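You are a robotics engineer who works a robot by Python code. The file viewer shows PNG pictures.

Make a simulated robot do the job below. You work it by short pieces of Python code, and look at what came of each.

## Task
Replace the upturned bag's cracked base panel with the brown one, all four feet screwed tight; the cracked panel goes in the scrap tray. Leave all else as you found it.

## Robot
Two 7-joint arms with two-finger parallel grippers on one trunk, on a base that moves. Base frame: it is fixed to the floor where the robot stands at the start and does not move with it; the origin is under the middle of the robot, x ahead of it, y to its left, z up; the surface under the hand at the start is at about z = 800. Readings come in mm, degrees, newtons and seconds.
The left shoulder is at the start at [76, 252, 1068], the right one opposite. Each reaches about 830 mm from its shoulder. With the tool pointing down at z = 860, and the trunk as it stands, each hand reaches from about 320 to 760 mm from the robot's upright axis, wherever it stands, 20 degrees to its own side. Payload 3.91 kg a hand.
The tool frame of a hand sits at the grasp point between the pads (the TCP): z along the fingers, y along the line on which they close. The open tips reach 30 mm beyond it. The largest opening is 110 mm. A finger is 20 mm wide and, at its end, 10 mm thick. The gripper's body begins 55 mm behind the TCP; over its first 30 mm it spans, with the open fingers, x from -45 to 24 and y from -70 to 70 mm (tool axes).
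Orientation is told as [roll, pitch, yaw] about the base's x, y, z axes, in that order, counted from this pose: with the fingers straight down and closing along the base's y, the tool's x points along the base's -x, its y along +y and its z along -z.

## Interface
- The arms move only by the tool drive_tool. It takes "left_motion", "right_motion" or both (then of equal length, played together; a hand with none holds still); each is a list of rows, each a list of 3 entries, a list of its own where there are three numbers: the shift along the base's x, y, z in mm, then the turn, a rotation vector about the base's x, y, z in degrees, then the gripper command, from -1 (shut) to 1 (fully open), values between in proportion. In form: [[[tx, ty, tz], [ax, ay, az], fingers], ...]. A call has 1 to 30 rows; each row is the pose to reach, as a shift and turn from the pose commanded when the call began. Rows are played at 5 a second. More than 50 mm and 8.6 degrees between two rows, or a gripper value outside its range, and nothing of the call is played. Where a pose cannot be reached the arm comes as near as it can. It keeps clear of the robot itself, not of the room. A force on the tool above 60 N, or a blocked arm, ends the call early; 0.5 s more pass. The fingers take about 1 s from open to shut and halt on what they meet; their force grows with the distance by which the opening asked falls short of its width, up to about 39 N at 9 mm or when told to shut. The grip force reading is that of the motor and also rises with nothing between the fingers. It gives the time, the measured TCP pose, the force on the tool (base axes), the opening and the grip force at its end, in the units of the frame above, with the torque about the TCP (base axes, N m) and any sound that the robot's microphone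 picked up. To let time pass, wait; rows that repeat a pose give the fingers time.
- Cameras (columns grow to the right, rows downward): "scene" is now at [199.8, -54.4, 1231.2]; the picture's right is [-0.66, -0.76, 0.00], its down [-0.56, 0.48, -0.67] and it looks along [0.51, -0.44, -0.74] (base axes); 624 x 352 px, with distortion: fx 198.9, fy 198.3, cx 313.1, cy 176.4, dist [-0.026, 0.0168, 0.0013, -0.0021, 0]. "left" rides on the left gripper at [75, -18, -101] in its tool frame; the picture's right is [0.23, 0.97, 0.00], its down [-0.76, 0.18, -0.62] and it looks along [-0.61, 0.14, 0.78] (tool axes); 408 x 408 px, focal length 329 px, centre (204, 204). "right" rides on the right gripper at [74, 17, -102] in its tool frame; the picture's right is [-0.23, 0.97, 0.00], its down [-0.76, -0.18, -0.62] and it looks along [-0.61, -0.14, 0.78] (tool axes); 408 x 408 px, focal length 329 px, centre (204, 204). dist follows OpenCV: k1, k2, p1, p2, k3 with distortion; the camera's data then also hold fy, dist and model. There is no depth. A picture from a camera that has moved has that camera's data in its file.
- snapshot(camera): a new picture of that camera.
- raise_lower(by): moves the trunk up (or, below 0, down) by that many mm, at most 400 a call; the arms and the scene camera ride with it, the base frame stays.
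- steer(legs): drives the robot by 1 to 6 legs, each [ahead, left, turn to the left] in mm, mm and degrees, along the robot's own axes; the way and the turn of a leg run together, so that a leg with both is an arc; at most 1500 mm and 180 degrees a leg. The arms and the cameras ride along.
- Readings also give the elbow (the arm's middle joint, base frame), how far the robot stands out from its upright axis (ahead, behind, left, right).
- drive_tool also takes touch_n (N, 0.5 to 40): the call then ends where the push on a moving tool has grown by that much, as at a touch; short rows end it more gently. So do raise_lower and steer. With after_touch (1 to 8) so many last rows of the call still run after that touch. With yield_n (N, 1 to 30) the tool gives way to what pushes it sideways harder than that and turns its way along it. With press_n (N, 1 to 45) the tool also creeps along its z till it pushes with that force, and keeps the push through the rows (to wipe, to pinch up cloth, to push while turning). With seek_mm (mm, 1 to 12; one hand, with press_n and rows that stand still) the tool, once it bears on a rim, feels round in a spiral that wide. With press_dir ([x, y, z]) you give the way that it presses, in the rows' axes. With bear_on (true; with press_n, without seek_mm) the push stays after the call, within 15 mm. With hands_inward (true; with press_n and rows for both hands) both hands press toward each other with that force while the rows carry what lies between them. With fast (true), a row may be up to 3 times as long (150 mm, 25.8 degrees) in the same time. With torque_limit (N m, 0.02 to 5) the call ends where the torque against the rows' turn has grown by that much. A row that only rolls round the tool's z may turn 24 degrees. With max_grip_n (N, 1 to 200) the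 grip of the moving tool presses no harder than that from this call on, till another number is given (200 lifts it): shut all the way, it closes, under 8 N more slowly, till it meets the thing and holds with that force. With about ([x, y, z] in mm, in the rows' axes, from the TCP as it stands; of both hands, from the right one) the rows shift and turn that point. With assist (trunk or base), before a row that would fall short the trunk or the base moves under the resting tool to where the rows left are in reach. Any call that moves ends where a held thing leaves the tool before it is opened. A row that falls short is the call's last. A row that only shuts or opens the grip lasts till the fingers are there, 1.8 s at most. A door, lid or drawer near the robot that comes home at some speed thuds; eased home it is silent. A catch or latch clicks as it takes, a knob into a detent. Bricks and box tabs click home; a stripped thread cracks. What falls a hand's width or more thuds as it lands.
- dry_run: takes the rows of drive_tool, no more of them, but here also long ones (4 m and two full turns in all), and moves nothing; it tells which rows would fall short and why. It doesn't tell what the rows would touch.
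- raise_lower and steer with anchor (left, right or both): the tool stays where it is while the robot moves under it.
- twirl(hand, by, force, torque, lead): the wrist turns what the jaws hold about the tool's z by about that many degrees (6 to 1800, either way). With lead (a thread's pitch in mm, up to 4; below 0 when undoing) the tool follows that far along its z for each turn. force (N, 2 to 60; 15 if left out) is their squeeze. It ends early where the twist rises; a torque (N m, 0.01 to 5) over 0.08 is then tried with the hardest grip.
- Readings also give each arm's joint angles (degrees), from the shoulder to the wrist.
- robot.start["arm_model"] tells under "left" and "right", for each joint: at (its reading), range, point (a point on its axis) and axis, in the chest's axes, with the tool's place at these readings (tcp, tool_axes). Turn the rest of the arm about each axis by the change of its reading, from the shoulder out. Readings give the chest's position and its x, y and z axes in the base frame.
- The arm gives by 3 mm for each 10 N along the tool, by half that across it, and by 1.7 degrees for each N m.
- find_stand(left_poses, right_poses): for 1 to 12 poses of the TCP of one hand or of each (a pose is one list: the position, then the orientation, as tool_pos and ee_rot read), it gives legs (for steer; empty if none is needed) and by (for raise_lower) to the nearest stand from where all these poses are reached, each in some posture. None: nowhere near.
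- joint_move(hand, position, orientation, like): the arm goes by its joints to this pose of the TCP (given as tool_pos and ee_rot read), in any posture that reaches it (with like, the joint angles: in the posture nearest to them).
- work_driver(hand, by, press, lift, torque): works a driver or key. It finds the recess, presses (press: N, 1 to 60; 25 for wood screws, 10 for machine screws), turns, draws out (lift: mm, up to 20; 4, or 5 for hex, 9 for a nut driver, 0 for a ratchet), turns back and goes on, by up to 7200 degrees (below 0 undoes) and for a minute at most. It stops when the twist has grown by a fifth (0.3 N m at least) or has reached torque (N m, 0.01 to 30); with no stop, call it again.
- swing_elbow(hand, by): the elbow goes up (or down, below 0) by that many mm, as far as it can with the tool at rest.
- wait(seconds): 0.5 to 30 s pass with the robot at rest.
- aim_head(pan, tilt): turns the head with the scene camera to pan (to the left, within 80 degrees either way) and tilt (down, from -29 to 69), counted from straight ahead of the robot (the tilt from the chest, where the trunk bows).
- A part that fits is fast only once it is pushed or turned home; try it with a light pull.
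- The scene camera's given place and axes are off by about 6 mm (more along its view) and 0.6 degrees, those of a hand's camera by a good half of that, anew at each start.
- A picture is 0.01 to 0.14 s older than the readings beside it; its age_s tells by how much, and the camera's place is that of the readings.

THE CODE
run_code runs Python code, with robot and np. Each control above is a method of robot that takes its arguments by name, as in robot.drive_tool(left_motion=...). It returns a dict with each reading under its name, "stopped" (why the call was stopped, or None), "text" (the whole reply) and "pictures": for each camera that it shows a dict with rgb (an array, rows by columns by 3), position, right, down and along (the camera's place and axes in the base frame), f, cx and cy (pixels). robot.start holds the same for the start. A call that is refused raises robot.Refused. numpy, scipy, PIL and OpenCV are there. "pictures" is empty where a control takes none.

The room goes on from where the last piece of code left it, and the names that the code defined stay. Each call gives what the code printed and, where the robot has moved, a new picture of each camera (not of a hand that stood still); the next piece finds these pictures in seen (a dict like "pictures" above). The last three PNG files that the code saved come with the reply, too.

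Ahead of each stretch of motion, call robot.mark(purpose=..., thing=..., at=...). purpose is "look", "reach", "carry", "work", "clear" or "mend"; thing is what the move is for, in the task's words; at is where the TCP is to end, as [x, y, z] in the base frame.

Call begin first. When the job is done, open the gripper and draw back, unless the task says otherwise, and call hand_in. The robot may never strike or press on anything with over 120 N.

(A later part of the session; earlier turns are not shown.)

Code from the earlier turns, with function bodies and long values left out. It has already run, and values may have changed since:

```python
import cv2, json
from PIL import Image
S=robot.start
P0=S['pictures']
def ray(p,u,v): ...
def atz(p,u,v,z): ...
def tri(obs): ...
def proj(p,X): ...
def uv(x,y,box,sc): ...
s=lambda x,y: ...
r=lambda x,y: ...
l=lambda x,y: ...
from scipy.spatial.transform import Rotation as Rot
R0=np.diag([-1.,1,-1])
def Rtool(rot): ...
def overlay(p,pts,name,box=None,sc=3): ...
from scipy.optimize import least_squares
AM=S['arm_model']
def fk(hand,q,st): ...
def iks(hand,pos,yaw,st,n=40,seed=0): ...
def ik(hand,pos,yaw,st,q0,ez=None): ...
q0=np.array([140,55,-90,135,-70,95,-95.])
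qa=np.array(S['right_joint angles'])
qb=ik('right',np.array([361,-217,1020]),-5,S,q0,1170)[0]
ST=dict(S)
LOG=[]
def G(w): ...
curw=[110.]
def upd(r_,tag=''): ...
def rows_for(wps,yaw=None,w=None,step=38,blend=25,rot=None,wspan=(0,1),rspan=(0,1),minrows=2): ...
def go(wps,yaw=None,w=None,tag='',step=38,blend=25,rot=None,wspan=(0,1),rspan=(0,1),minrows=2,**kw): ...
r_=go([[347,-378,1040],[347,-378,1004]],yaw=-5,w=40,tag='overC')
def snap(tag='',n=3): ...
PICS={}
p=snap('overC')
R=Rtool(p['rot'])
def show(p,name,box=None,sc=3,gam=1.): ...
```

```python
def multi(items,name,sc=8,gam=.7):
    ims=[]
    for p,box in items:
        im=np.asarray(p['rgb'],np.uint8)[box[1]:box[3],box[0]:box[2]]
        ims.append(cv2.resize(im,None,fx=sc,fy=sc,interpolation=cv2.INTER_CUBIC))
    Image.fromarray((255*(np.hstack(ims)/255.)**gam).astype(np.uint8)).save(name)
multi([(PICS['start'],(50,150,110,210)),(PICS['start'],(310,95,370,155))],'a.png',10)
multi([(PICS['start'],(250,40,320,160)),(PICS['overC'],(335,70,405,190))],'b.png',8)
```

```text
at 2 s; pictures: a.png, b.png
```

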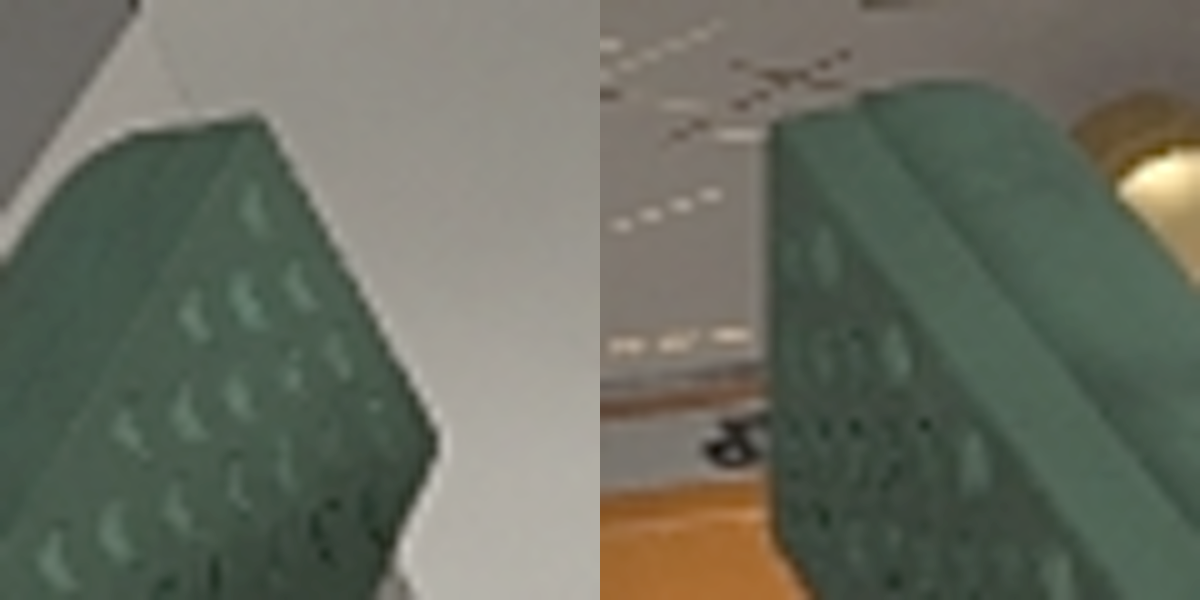

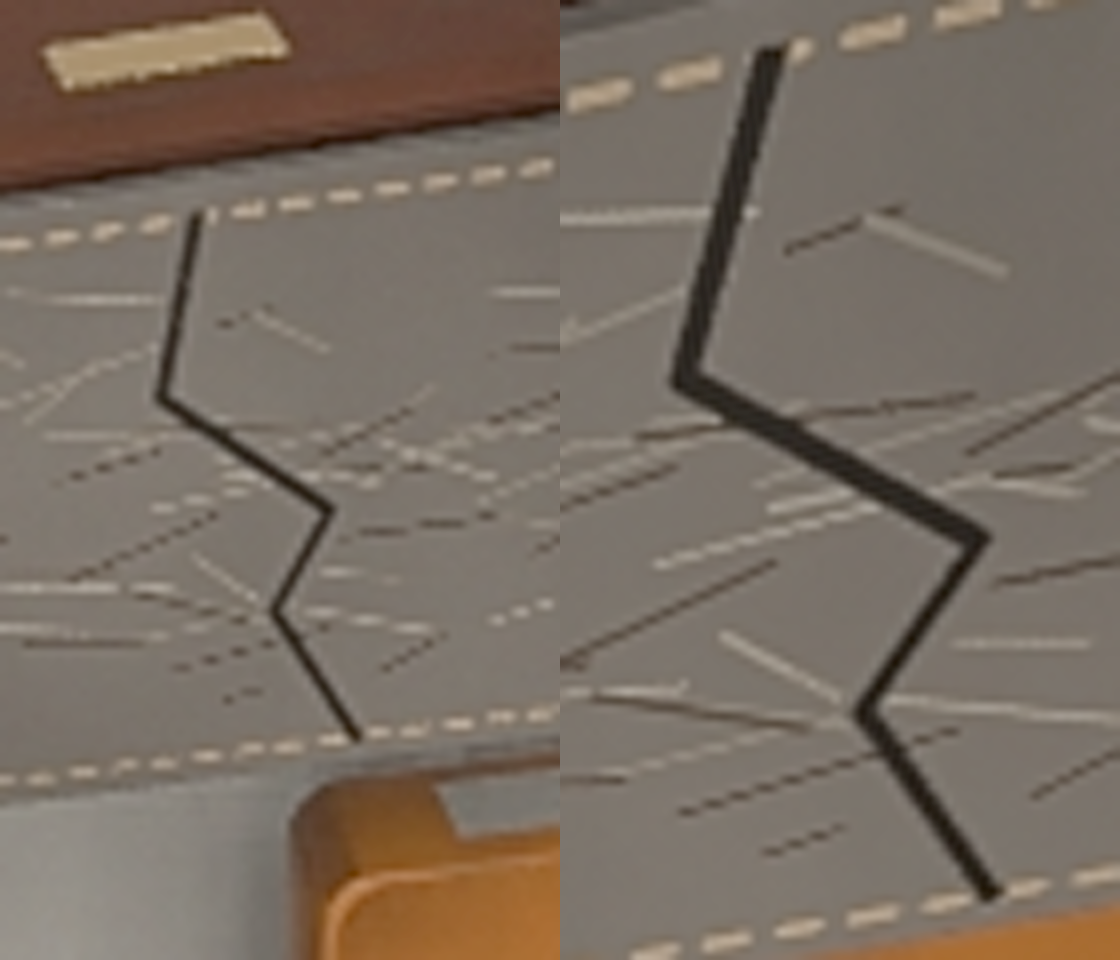

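```python
OBS=[];FING=[]
def ob(tag,box,sc,**kw):
    for n,(x,y) in kw.items(): OBS.append((tag,n,uv(x,y,box,sc)))
ob('overC',(110,80),7,C=(653,434),D=(780,905),p_c3=(263,264),p_c4=(525,988),p_s1=(372,292),p_s5=(646,229),p_s10=(1002,148),p_f1=(591,952),p_sc=(862,331))
ob('start',(140,60),10,C=(482,361),D=(560,805),p_c3=(170,205),p_c4=(335,901),p_s1=(260,233),p_s5=(490,199),p_s10=(770,157),p_f1=(397,868),p_sc=(660,303))
ob('start',(250,40),8,p_k0=(198,212),p_k1=(162,397),p_k2=(329,511),p_k3=(275,611),p_k4=(358,740))
ob('overC',(335-70,70),8,p_k0=(771,47),p_k1=(684,381),p_k2=(980,540),p_k3=(863,712),p_k4=(994,897))
FING+=[('start',1,-1,uv(260,113,(50,150),10)),('start',-1,-1,uv(440,442,(50,150),10)),('start',1,1,uv(770,122,(250,95),10)),('start',-1,1,uv(772,540,(250,95),10)),
 ('overC',1,-1,uv(266,461,(110,80),7)),('overC',-1,-1,uv(358,697,(110,80),7)),('overC',1,1,uv(927,318,(110,80),7))]
def corr(p,c):
    q=dict(p);M=np.array([p['right'],p['down'],p['along']]).T
    q['position']=np.array(p['position'])+M@c[:3];M2=M@Rot.from_rotvec(np.radians(c[3:6])).as_matrix()
    q['right'],q['down'],q['along']=M2.T;return q
def toolcam(p):
    R=Rtool(p['rot']);q=dict(p);q['position']=R.T@(p['position']-p['T'])
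    for k in('right','down','along'):q[k]=R.T@p[k]
    return q
def meantoolcam():
    qs=[toolcam(p) for p in PICS.values()];q=dict(qs[0])
    for k in('position','right','down','along'):q[k]=np.mean([a[k] for a in qs],0)
    return q
KNOWN=[]
def BA(verbose=True):
    global CAL,PTS,FP,TC
    names=sorted({n for _,n,_ in OBS});tc=meantoolcam();tags=sorted({t for t,_,_ in OBS})
    X0=[]
    for n in names:
        o=[(PICS[t],)+tuple(u) for t,m,u in OBS if m==n]
        X0.append(tri(o)[0] if len(o)>1 else atz(*o[0],945))
    def f(x):
        c=x[:6];a,zt,dw,zp=x[6:10];X=x[10:10+3*len(names)].reshape(-1,3);E=x[10+3*len(names):].reshape(-1,6)
        cams={t:corr(PICS[t],c+E[i]) for i,t in enumerate(tags)};r=[c[:3]/2.,c[3:]/.25,[(a-10)/1.,(zt-30)/.7,dw/.7],(E/[.2,.2,.2,.04,.04,.04]).ravel()]
        for t,n,u in OBS: r.append((proj(cams[t],X[names.index(n)])-u)/.35)
        tcc=corr(tc,c)
        for t,sx,sy,u in FING: r.append((proj(tcc,[sx*a,sy*(PICS[t]['w']+dw)/2,zt])-u)/.5)
        r.append([(X[i,2]-zp)/.3 for i,n in enumerate(names) if n.startswith('p_')])
        for n,d,val,sg in KNOWN: r.append([(X[names.index(n)]@np.array(d)-val)/sg])
        return np.concatenate(r)
    r_=least_squares(f,np.r_[np.zeros(6),10,30,0,945,np.ravel(X0),np.zeros(6*len(tags))],loss='soft_l1')
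    sd=np.sqrt(np.diag(np.linalg.pinv(r_.jac.T@r_.jac)));x=r_.x
    CAL=x[:6];FP=x[6:10];PTS={n:x[10+3*i:13+3*i] for i,n in enumerate(names)};TC=corr(tc,CAL)
    print('cost',r_.cost,'cal',CAL,sd[:6],'fp',FP,sd[6:10],'cam in tool',TC['position'])
    if verbose:
        for i,n in enumerate(names): print(n,PTS[n],sd[10+3*i:13+3*i])
BA()
```

```text
cost 9.110857330537756 cal [ 1.36  0.16  2.76  0.07 -0.08 -0.01] [0.39 0.57 0.93 0.13 0.14 0.12] fp [  9.63  29.85   1.52 945.12] [0.14 0.7  0.46 1.33] cam in tool [ 72.21  19.54 -99.84]
C [ 350.62 -377.08  954.91] [1.31 0.54 2.81]
D [ 394.47 -380.69  955.66] [1.28 0.48 1.94]
p_c3 [ 333.8  -401.45  945.08] [0.59 0.47 1.36]
p_c4 [ 405.08 -407.63  945.11] [0.86 0.52 1.35]
p_f1 [ 402.86 -400.44  945.12] [0.85 0.49 1.35]
p_k0 [ 345.94 -297.95  945.1 ] [0.64 0.41 1.35]
p_k1 [ 365.55 -303.87  945.14] [0.71 0.4  1.35]
p_k2 [ 383.09 -286.06  945.14] [0.78 0.48 1.35]
p_k3 [ 394.28 -293.44  945.13] [0.83 0.46 1.35]
p_k4 [ 413.44 -284.68  945.13] [0.91 0.51 1.35]
p_s1 [ 338.19 -394.7   945.11] [0.59 0.42 1.36]
p_s10 [ 342.03 -348.6   945.11] [0.61 0.32 1.36]
p_s5 [ 339.89 -374.07  945.11] [0.6  0.36 1.36]
p_sc [ 352.35 -361.43  945.09] [0.64 0.35 1.36]
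at 2 s; pictures: none, as the robot has not moved
```

```python
r_=go([[350.4,-377.1,976.8]],yaw=-5,w=27,tag='atC',touch_n=4,minrows=4)
p=snap('atC');show(p,'a.png',(110,80,290,240),7,.7)
```

```text
atC t 3.2 pos [350.8, -378.6, 976.9] rot [0.0, -0.2, -5.1] F [0.4, 0.3, 0.9] M [-0.03, 0.0, 0.02] w 28.4 g 0.0 stop None log 0
at 3 s; pictures: scene, right, a.png
```

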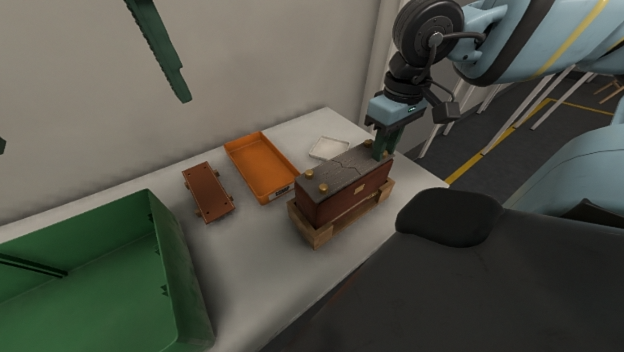

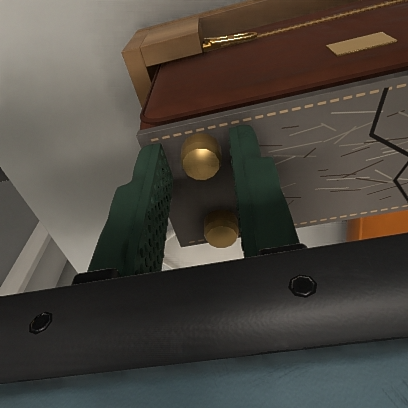

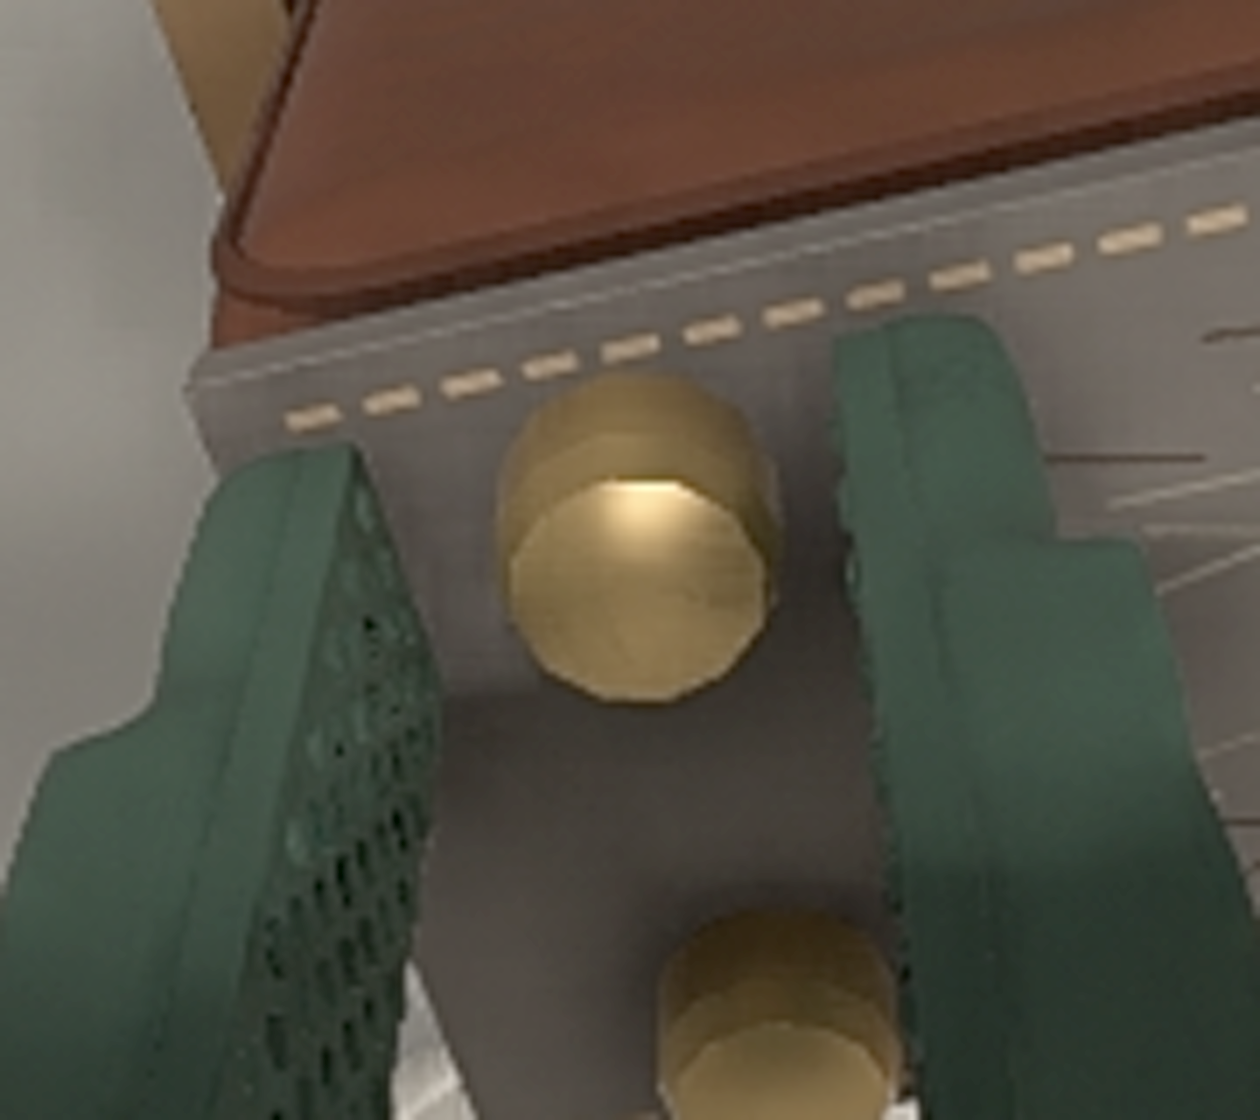

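```python
for t,p in PICS.items():
    q=toolcam(p);print(t,q['position'],p['position'],np.round(q['along'],4).tolist(),np.round(q['right'],4).tolist())
ob('atC',(110,80),7,C=(638,590),p_c3=(184,388),p_s1=(313,418),p_s5=(630,348),p_s10=(1043,257))
FING+=[('atC',1,-1,uv(354,442,(110,80),7)),('atC',-1,-1,uv(442,690,(110,80),7)),('atC',1,1,uv(832,338,(110,80),7))]
BA()
for i in range(3):
    p=robot.snapshot(camera='right');print(p.keys(),p['pictures']['right']['position'],p['pictures']['right']['along'].tolist())
show(PICS['atC'],'a.png',(338,70,408,210),7,.7)
```

```text
start [  74.    18.6 -102.1] [ 247.5 -338.7 1247.9] [-0.6065, -0.1422, 0.7822] [-0.2269, 0.9739, 0.0011]
overC [  74.65   18.68 -101.7 ] [ 274.8 -352.  1105. ] [-0.6079, -0.1438, 0.7809] [-0.2278, 0.9737, 0.002]
atC [  73.86   19.38 -102.86] [ 278.6 -352.7 1079.5] [-0.607, -0.1418, 0.7819] [-0.227, 0.9738, 0.0002]
cost 14.482572729747062 cal [ 0.86 -0.39  2.24 -0.09 -0.03  0.03] [0.35 0.6  0.83 0.15 0.13 0.11] fp [  9.68  29.81   1.95 946.4 ] [0.11 0.71 0.33 1.32] cam in tool [  72.91   19.47 -100.23]
C [ 349.71 -376.87  957.76] [1.03 0.43 2.07]
D [ 394.17 -380.73  956.91] [1.25 0.45 1.95]
p_c3 [ 333.63 -401.39  946.36] [0.55 0.43 1.36]
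p_c4 [ 404.8  -407.59  946.4 ] [0.83 0.48 1.35]
p_f1 [ 402.58 -400.42  946.4 ] [0.82 0.46 1.35]
p_k0 [ 345.76 -298.29  946.38] [0.61 0.42 1.35]
p_k1 [ 365.32 -304.16  946.42] [0.68 0.4  1.35]
p_k2 [ 382.84 -286.39  946.42] [0.75 0.48 1.35]
p_k3 [ 394.02 -293.73  946.41] [0.8  0.45 1.35]
p_k4 [ 413.18 -284.96  946.41] [0.87 0.5  1.34]
p_s1 [ 338.03 -394.62  946.39] [0.56 0.39 1.35]
p_s10 [ 341.88 -348.71  946.41] [0.58 0.28 1.36]
p_s5 [ 339.74 -374.11  946.4 ] [0.57 0.31 1.36]
p_sc [ 352.15 -361.53  946.38] [0.62 0.34 1.36]
dict_keys(['stopped', 'text', 'taken', 'pictures']) [ 278.6 -352.7 1079.5] [0.5947, -0.1954, -0.7798]
dict_keys(['stopped', 'text', 'taken', 'pictures']) [ 278.6 -352.7 1079.5] [0.5947, -0.1954, -0.7798]
dict_keys(['stopped', 'text', 'taken', 'pictures']) [ 278.6 -352.7 1079.5] [0.5947, -0.1954, -0.7798]
at 3 s; pictures: a.png
```

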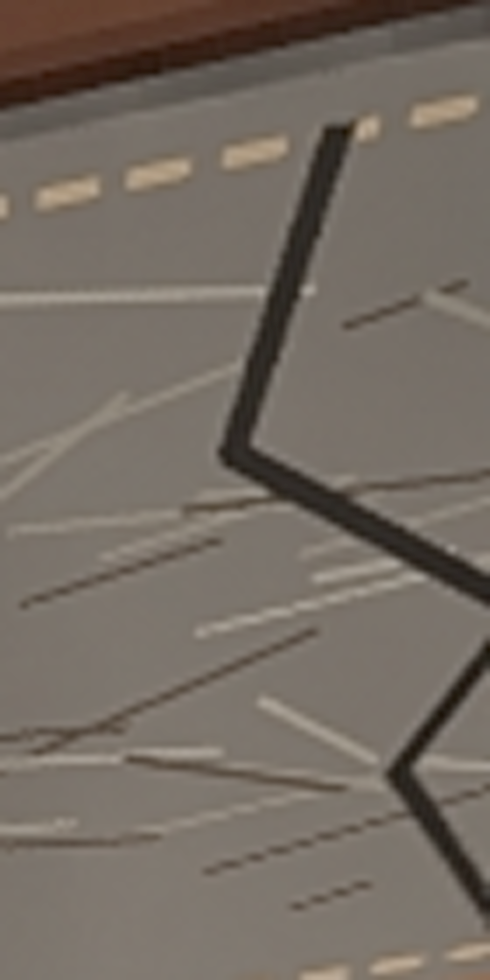

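```python
ob('atC',(338,70),7,p_k0=(341,124),p_k1=(233,455),p_k3=(398,773))
rows=[[[-.5*min(1,k/2),1.2*min(1,k/2),-0.6*k],[0,0,0],G(27)] for k in range(1,9)]
r_=upd(robot.drive_tool(right_motion=rows,touch_n=2.5),'touch');print(r_['text'][:300])
p=snap('touchC');print(toolcam(p)['position'],p['position']);show(p,'a.png',(110,80,290,240),7,.7)
```

```text
touch t 4.2 pos [350.8, -378.6, 976.9] rot [0.0, -0.2, -5.1] F [0.7, -0.3, 0.5] M [-0.02, 0.02, 0.03] w 28.4 g 0.0 stop stopped in row 2 (right hand): the force on the tool changed by as much as was asked; the commanded pose now lies on the row's line, as far along as the tool got log 0
time_s: 4.2
left_tool_pos: [432.5, -24.3, 1167.2]
left_ee_rot: [0.0, 0.0, 0.1]
left_wrist_force: [0.0, 0.4, -0.2]
left_torque: [0.01, 0.01, -0.01]
left_grip_width: 110.2
left_grasp_force: 0.0
left_joint angles: [146.5, 3.5, -69.2, 78.1, 111.7, -115.2, 84.1]
left_elbow: [378.5, 244.2, 1215.5]
right_t
[  73.96   19.37 -102.86] [ 278.5 -352.7 1079.5]
at 4 s; pictures: scene, a.png
```

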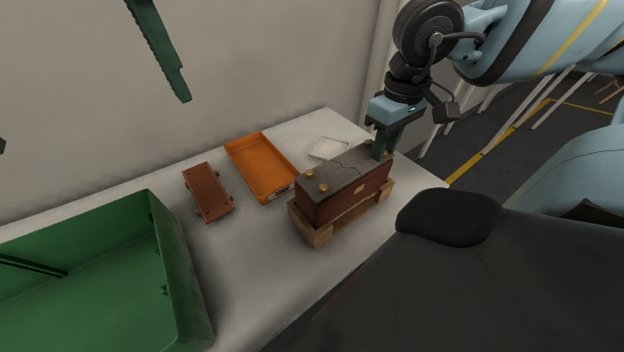

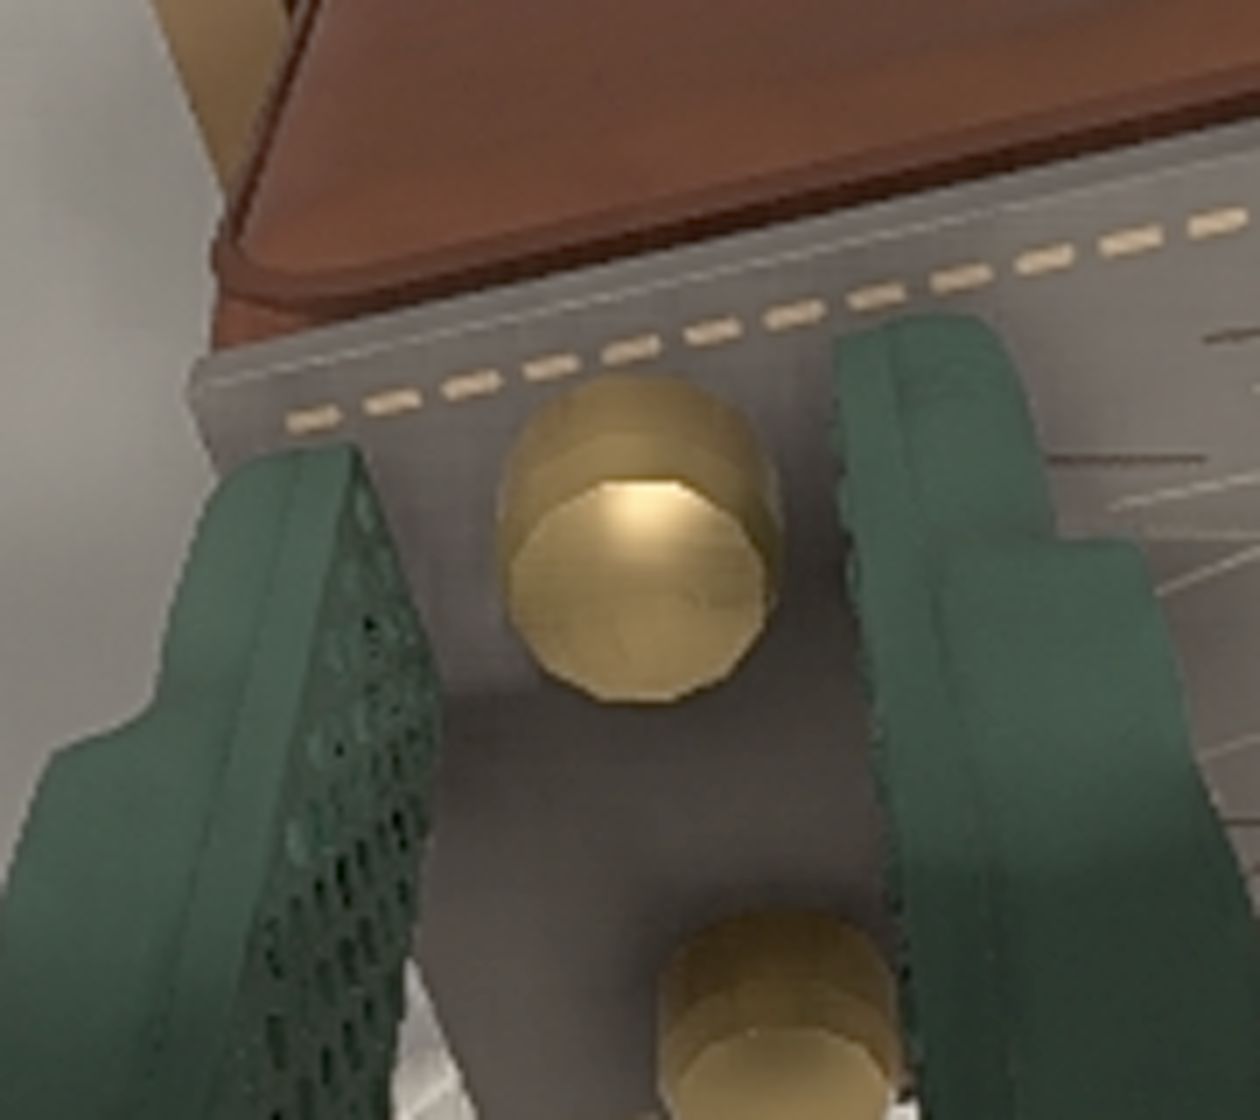

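```python
KNOWN.append(('p_s5',[0,0,1],947.2,.2))
BA()
def cam(tag): return corr(PICS[tag],CAL)
def ring(c,r,z,n=24): return [[c[0]+r*np.cos(a),c[1]+r*np.sin(a),z] for a in np.linspace(0,2*np.pi,n,endpoint=False)]
def overlay(p,pts,name,box=None,sc=3,gam=.7):
    im=np.asarray(p['rgb'],np.uint8)
    if box is None: box=(0,0,im.shape[1],im.shape[0])
    im=cv2.resize(im[box[1]:box[3],box[0]:box[2]],None,fx=sc,fy=sc,interpolation=cv2.INTER_CUBIC)
    im=(255*(im/255.)**gam).astype(np.uint8).copy()
    for X in pts:
        u,v=proj(p,X);c=(int(round((u-box[0]+.5)*sc-.5)),int(round((v-box[1]+.5)*sc-.5)))
        cv2.circle(im,c,2,(255,0,255),-1)
    Image.fromarray(im).save(name)
c=atz(cam('atC'),*uv(638,590,(110,80),7),959.2);print(c)
overlay(cam('atC'),ring(c,8,947.2)+ring(c,8,955.2)+ring(c,7.3,959.2),'a.png',(160,120,240,200),12)
print([atz(cam('atC'),*uv(638,590,(110,80),7),z) for z in (957,958,959,960)],atz(cam('atC'),*uv(618,374,(110,80),7),947.2))
```

```text
cost 15.65029069530449 cal [ 0.71 -0.41  2.19 -0.09 -0.03  0.03] [0.35 0.55 0.6  0.14 0.13 0.11] fp [  9.69  29.69   1.99 947.17] [0.11 0.63 0.31 0.35] cam in tool [  72.93   19.46 -100.41]
C [ 349.5  -376.97  958.12] [0.96 0.41 1.66]
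D [ 393.79 -380.78  957.47] [1.21 0.44 1.62]
p_c3 [ 333.32 -401.31  947.13] [0.48 0.37 0.46]
p_c4 [ 404.26 -407.52  947.17] [0.68 0.43 0.45]
p_f1 [ 402.05 -400.37  947.17] [0.67 0.41 0.45]
p_k0 [ 345.43 -298.5   947.19] [0.52 0.39 0.45]
p_k1 [ 364.97 -304.45  947.2 ] [0.57 0.37 0.45]
p_k2 [ 382.38 -286.73  947.19] [0.63 0.44 0.45]
p_k3 [ 393.56 -294.04  947.2 ] [0.66 0.42 0.45]
p_k4 [ 412.62 -285.31  947.17] [0.72 0.47 0.45]
p_s1 [ 337.7  -394.57  947.16] [0.48 0.34 0.45]
p_s10 [ 341.53 -348.88  947.18] [0.49 0.28 0.46]
p_s5 [ 339.39 -374.16  947.19] [0.47 0.29 0.2 ]
p_sc [ 351.78 -361.6   947.15] [0.53 0.33 0.46]
[ 349.34 -376.7   959.2 ]
[array([ 350.63, -377.15,  957.  ]), array([ 350.04, -376.94,  958.  ]), array([ 349.46, -376.74,  959.  ]), array([ 348.87, -376.53,  960.  ])] [ 341.2  -375.35  947.2 ]
at 4 s; pictures: a.png
```

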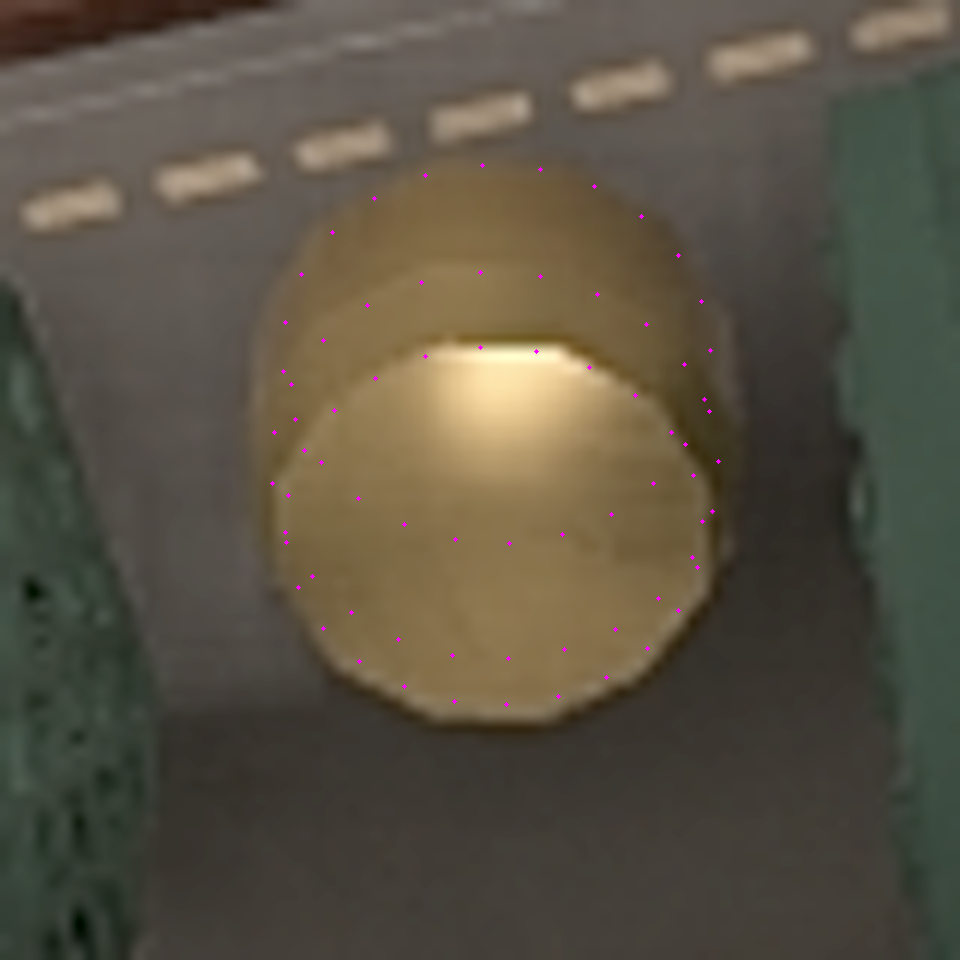

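```python
TC0=meantoolcam()
def toolpose(p):
    M=np.array([p['right'],p['down'],p['along']]).T;Mt=np.array([TC0['right'],TC0['down'],TC0['along']]).T
    R=Rot.from_matrix(M@Mt.T).as_matrix()
    return np.array(p['position'])-R@TC0['position'],Rot.from_matrix(R@R0.T).as_euler('xyz',degrees=True)
print(toolpose(PICS['touchC']))
d=np.array([349.95,-376.9,978.4])-toolpose(PICS['touchC'])[0]
r_=upd(robot.drive_tool(right_motion=[[d.tolist(),[0,0,0],G(27)]]),'centre')
p=snap('cC');print(toolpose(p))
robot.mark(purpose='work',thing='first foot: unscrew',at=[350,-377,982])
r_=upd(robot.twirl(hand='right',by=-1800,force=15,torque=0.5,lead=-0.8),'undoC');print(r_['text'])
p=snap('undoC');print(toolpose(p));show(p,'a.png',(110,80,290,240),7,.7)
```

```text
(array([ 350.99, -378.18,  977.37]), array([ 0.03, -0.2 , -5.09]))
centre t 4.7 pos [348.2, -377.7, 978.1] rot [0.0, -0.2, -5.1] F [-0.4, -0.7, -0.7] M [-0.05, 0.01, 0.0] w 28.4 g 0.1 stop None log 0
(array([ 349.92, -378.34,  978.58]), array([ 0.09, -0.22, -5.13]))
undoC t 63.1 pos [348.6, -378.5, 981.9] rot [0.6, -0.2, 15.3] F [-0.7, 0.8, 1.5] M [0.0, 0.01, 0.01] w 27.6 g 0.0 stop None log 0
time_s: 63.1
left_tool_pos: [432.5, -24.3, 1167.2]
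left_ee_rot: [0.0, 0.0, 0.1]
left_wrist_force: [-0.2, 0.6, -0.5]
left_mean force: [-0.25, 0.18, -0.14]
left_torque: [-0.02, -0.04, -0.03]
left_grip_width: 110.2
left_grasp_force: 0.1
left_joint angles: [146.5, 3.5, -69.2, 78.1, 111.7, -115.2, 84.1]
left_elbow: [378.5, 244.2, 1215.5]
right_tool_pos: [348.6, -378.5, 981.9]
right_ee_rot: [0.6, -0.2, 15.3]
right_wrist_force: [-0.7, 0.8, 1.5]
right_mean force: [0.4, 0.43, -1.14]
right_torque: [0.0, 0.01, 0.01]
right_grip_width: 27.6
right_grasp_force: 0.0
right_joint angles: [25.2, 101.4, 22.5, 131.5, -70.7, 93.5, -150.3]
right_elbow: [109.3, -575.6, 1137.1]
trunk travel left (down, up): [-331.0, 183.0]
robot x, y, heading: [-0.6, 5.3, -0.1]
stands out: [481.0, 310.0, 319.0, 651.0]
chest position: [59.1, 0.5, 1079.6]
chest axes: [[0.8491, 0.0, -0.5283], [0.0, 1.0, 0.0], [0.5283, 0.0, 0.8491]]
head pan, tilt: [-40.9, 47.6]
fingers rolled: -1460.0
strokes: 9
(array([ 351.05, -378.59,  982.4 ]), array([ 0.66, -0.15, 15.44]))
at 63 s; pictures: scene, right, a.png
```

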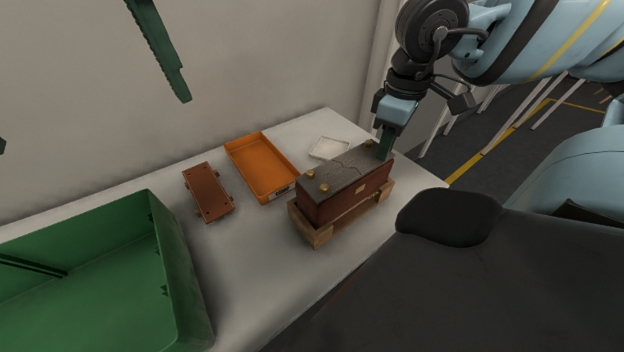

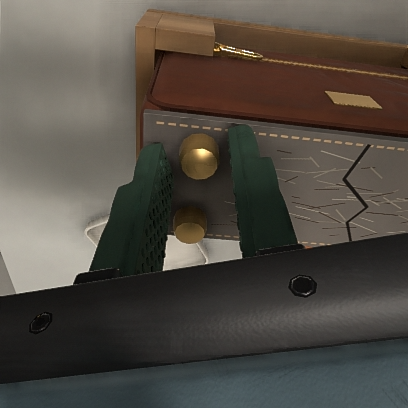

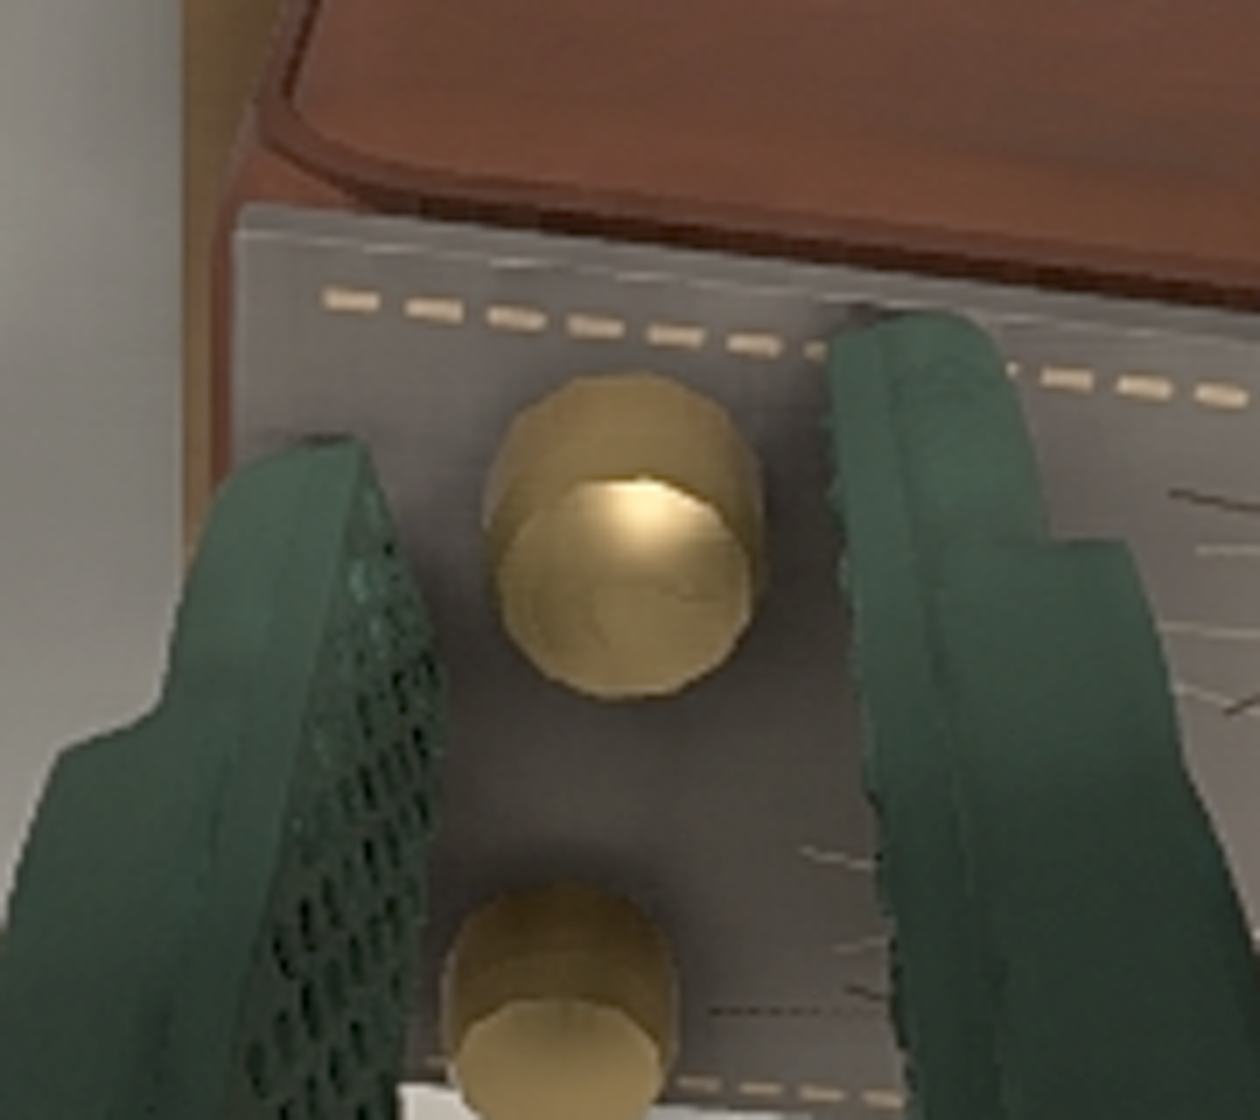

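```python
B7=(110,80)
c=cam('undoC')
for n,(x,y) in dict(p_c3=(236,231),p_s1=(352,299),p_s5=(675,335),p_s10=(1067,378)).items():
    print(n,atz(c,*uv(x,y,B7,7),947.2),PTS[n])
print([atz(c,*uv(625,588,B7,7),z) for z in (958.2,960,961,962,963,964)])
show(PICS['cC'],'a.png',(110,80,290,240),7,.7)
show(PICS['undoC'],'b.png',(320,130,408,250),8,.7)
print({k:v for k,v in r_.items() if k not in ('text',) and not k.startswith('left')})
```

```text
p_c3 [ 334.43 -402.8   947.2 ] [ 333.32 -401.31  947.13]
p_s1 [ 338.66 -395.88  947.2 ] [ 337.7  -394.57  947.16]
p_s5 [ 340.4  -375.51  947.2 ] [ 339.39 -374.16  947.19]
p_s10 [ 342.53 -350.12  947.2 ] [ 341.53 -348.88  947.18]
[array([ 352.46, -378.31,  958.2 ]), array([ 351.35, -378.34,  960.  ]), array([ 350.74, -378.36,  961.  ]), array([ 350.12, -378.37,  962.  ]), array([ 349.5 , -378.39,  963.  ]), array([ 348.89, -378.41,  964.  ])]
{'stopped': None, 'time_s': 63.1, 'right_tool_pos': [348.6, -378.5, 981.9], 'right_ee_rot': [0.6, -0.2, 15.3], 'right_wrist_force': [-0.7, 0.8, 1.5], 'right_mean force': [0.4, 0.43, -1.14], 'right_torque': [0.0, 0.01, 0.01], 'right_grip_width': 27.6, 'right_grasp_force': 0.0, 'right_joint angles': [25.2, 101.4, 22.5, 131.5, -70.7, 93.5, -150.3], 'right_elbow': [109.3, -575.6, 1137.1], 'trunk travel left (down, up)': [-331.0, 183.0], 'robot x, y, heading': [-0.6, 5.3, -0.1], 'stands out': [481.0, 310.0, 319.0, 651.0], 'chest position': [59.1, 0.5, 1079.6], 'chest axes': [[0.8491, 0.0, -0.5283], [0.0, 1.0, 0.0], [0.5283, 0.0, 0.8491]], 'head pan, tilt': [-40.9, 47.6], 'fingers rolled': -1460.0, 'strokes': 9, 'pictures': {}}
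at 63 s; pictures: a.png, b.png
```

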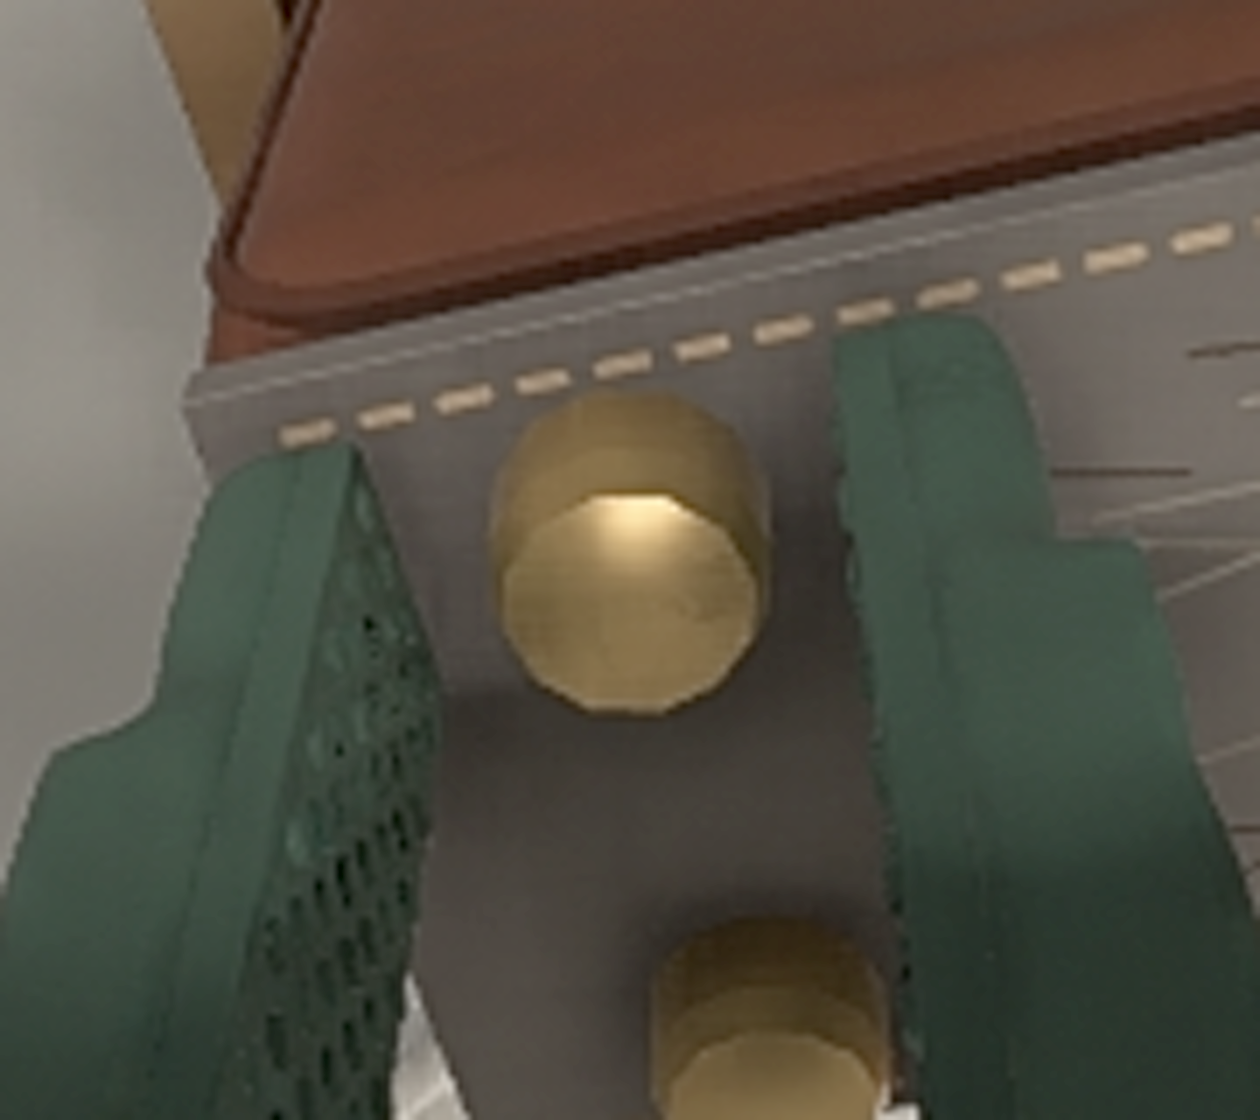

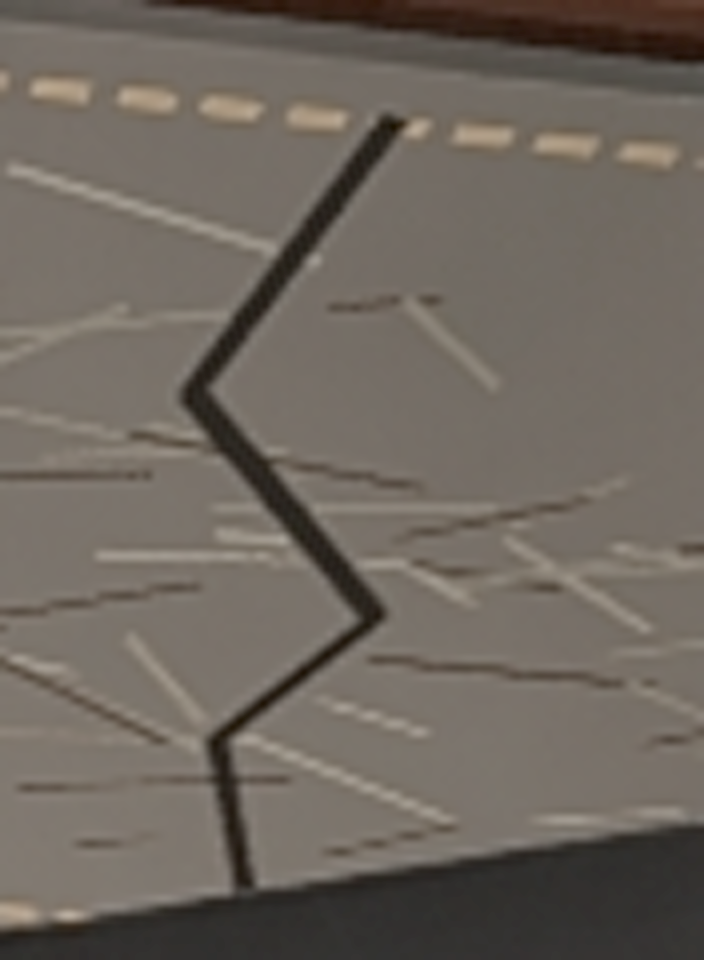

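```python
def extra(r_): print({k:v for k,v in r_.items() if not k.startswith(('left','right_','trunk','robot','stands','chest','head','text','pictures','time_s'))})
r_=upd(robot.twirl(hand='right',by=-1800,force=15,torque=0.5,lead=-0.7),'undoC2');extra(r_);print(r_['text'][-300:])
p=snap('undoC2');print(toolpose(p));show(p,'a.png',(110,80,290,240),6,.7)
```

```text
undoC2 t 74.4 pos [348.6, -377.8, 986.7] rot [0.5, 0.0, 15.3] F [-0.5, -0.4, 0.4] M [0.02, 0.01, 0.0] w 16.7 g 13.3 stop it has come off its thread and is still held log 0
{'stopped': 'it has come off its thread and is still held', 'fingers rolled': -180.0, 'strokes': 2}
, heading: [-0.6, 5.3, -0.1]
stands out: [481.0, 310.0, 319.0, 651.0]
chest position: [59.0, 0.5, 1079.6]
chest axes: [[0.8491, 0.0, -0.5283], [0.0, 1.0, 0.0], [0.5283, 0.0, 0.8491]]
head pan, tilt: [-40.9, 47.6]
fingers rolled: -180.0
strokes: 2
stopped: it has come off its thread and is still held
(array([ 349.44, -378.69,  987.61]), array([ 0.65, -0.08, 15.18]))
at 74 s; pictures: scene, right, a.png
```

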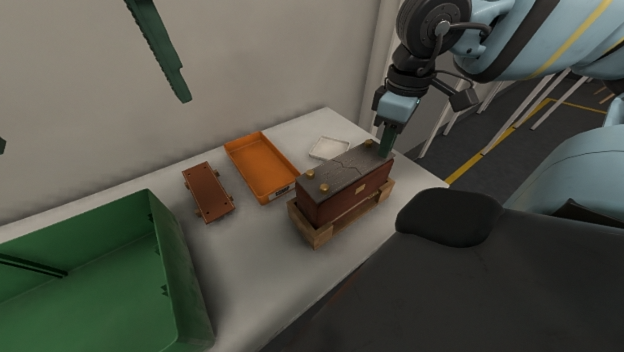

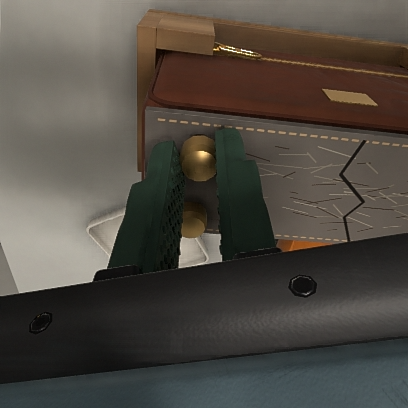

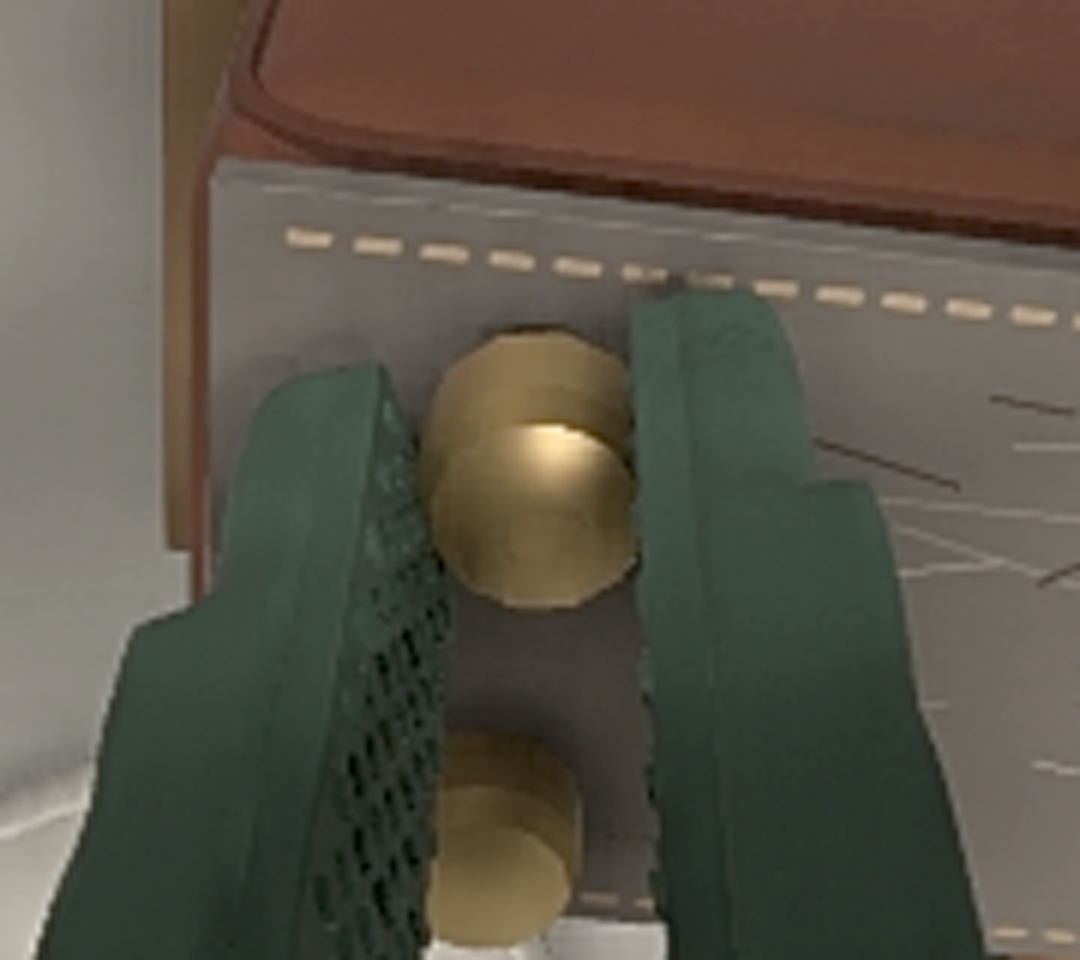

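```python
curw[0]=0
robot.mark(purpose='carry',thing='first foot to the white dish',at=[570,-445,835])
T=ST['right_tool_pos']
r_=go([[T[0],T[1],1018]],tag='liftC',max_grip_n=15,minrows=3)
p=snap('liftC');print(toolpose(p));show(p,'a.png',(70,70,290,290),5,.7)
def scn(n=4):
    ims=[]
    for i in range(n):
        p=dict(robot.snapshot(camera='scene')['pictures']['scene']);ims.append(np.asarray(p['rgb'],float))
    p['rgb']=np.mean(ims,0).round().astype(np.uint8);return p
show(scn(),'b.png',(340,100,420,180),12,.7)
```

```text
liftC t 75.3 pos [347.8, -377.0, 1018.1] rot [0.5, 0.0, 15.3] F [-0.3, -0.8, 0.4] M [0.01, 0.03, 0.02] w 16.7 g 13.4 stop None log 0
(array([ 349.08, -378.08, 1020.12]), array([ 0.55, -0.14, 15.29]))
at 75 s; pictures: scene, right, a.png, b.png
```

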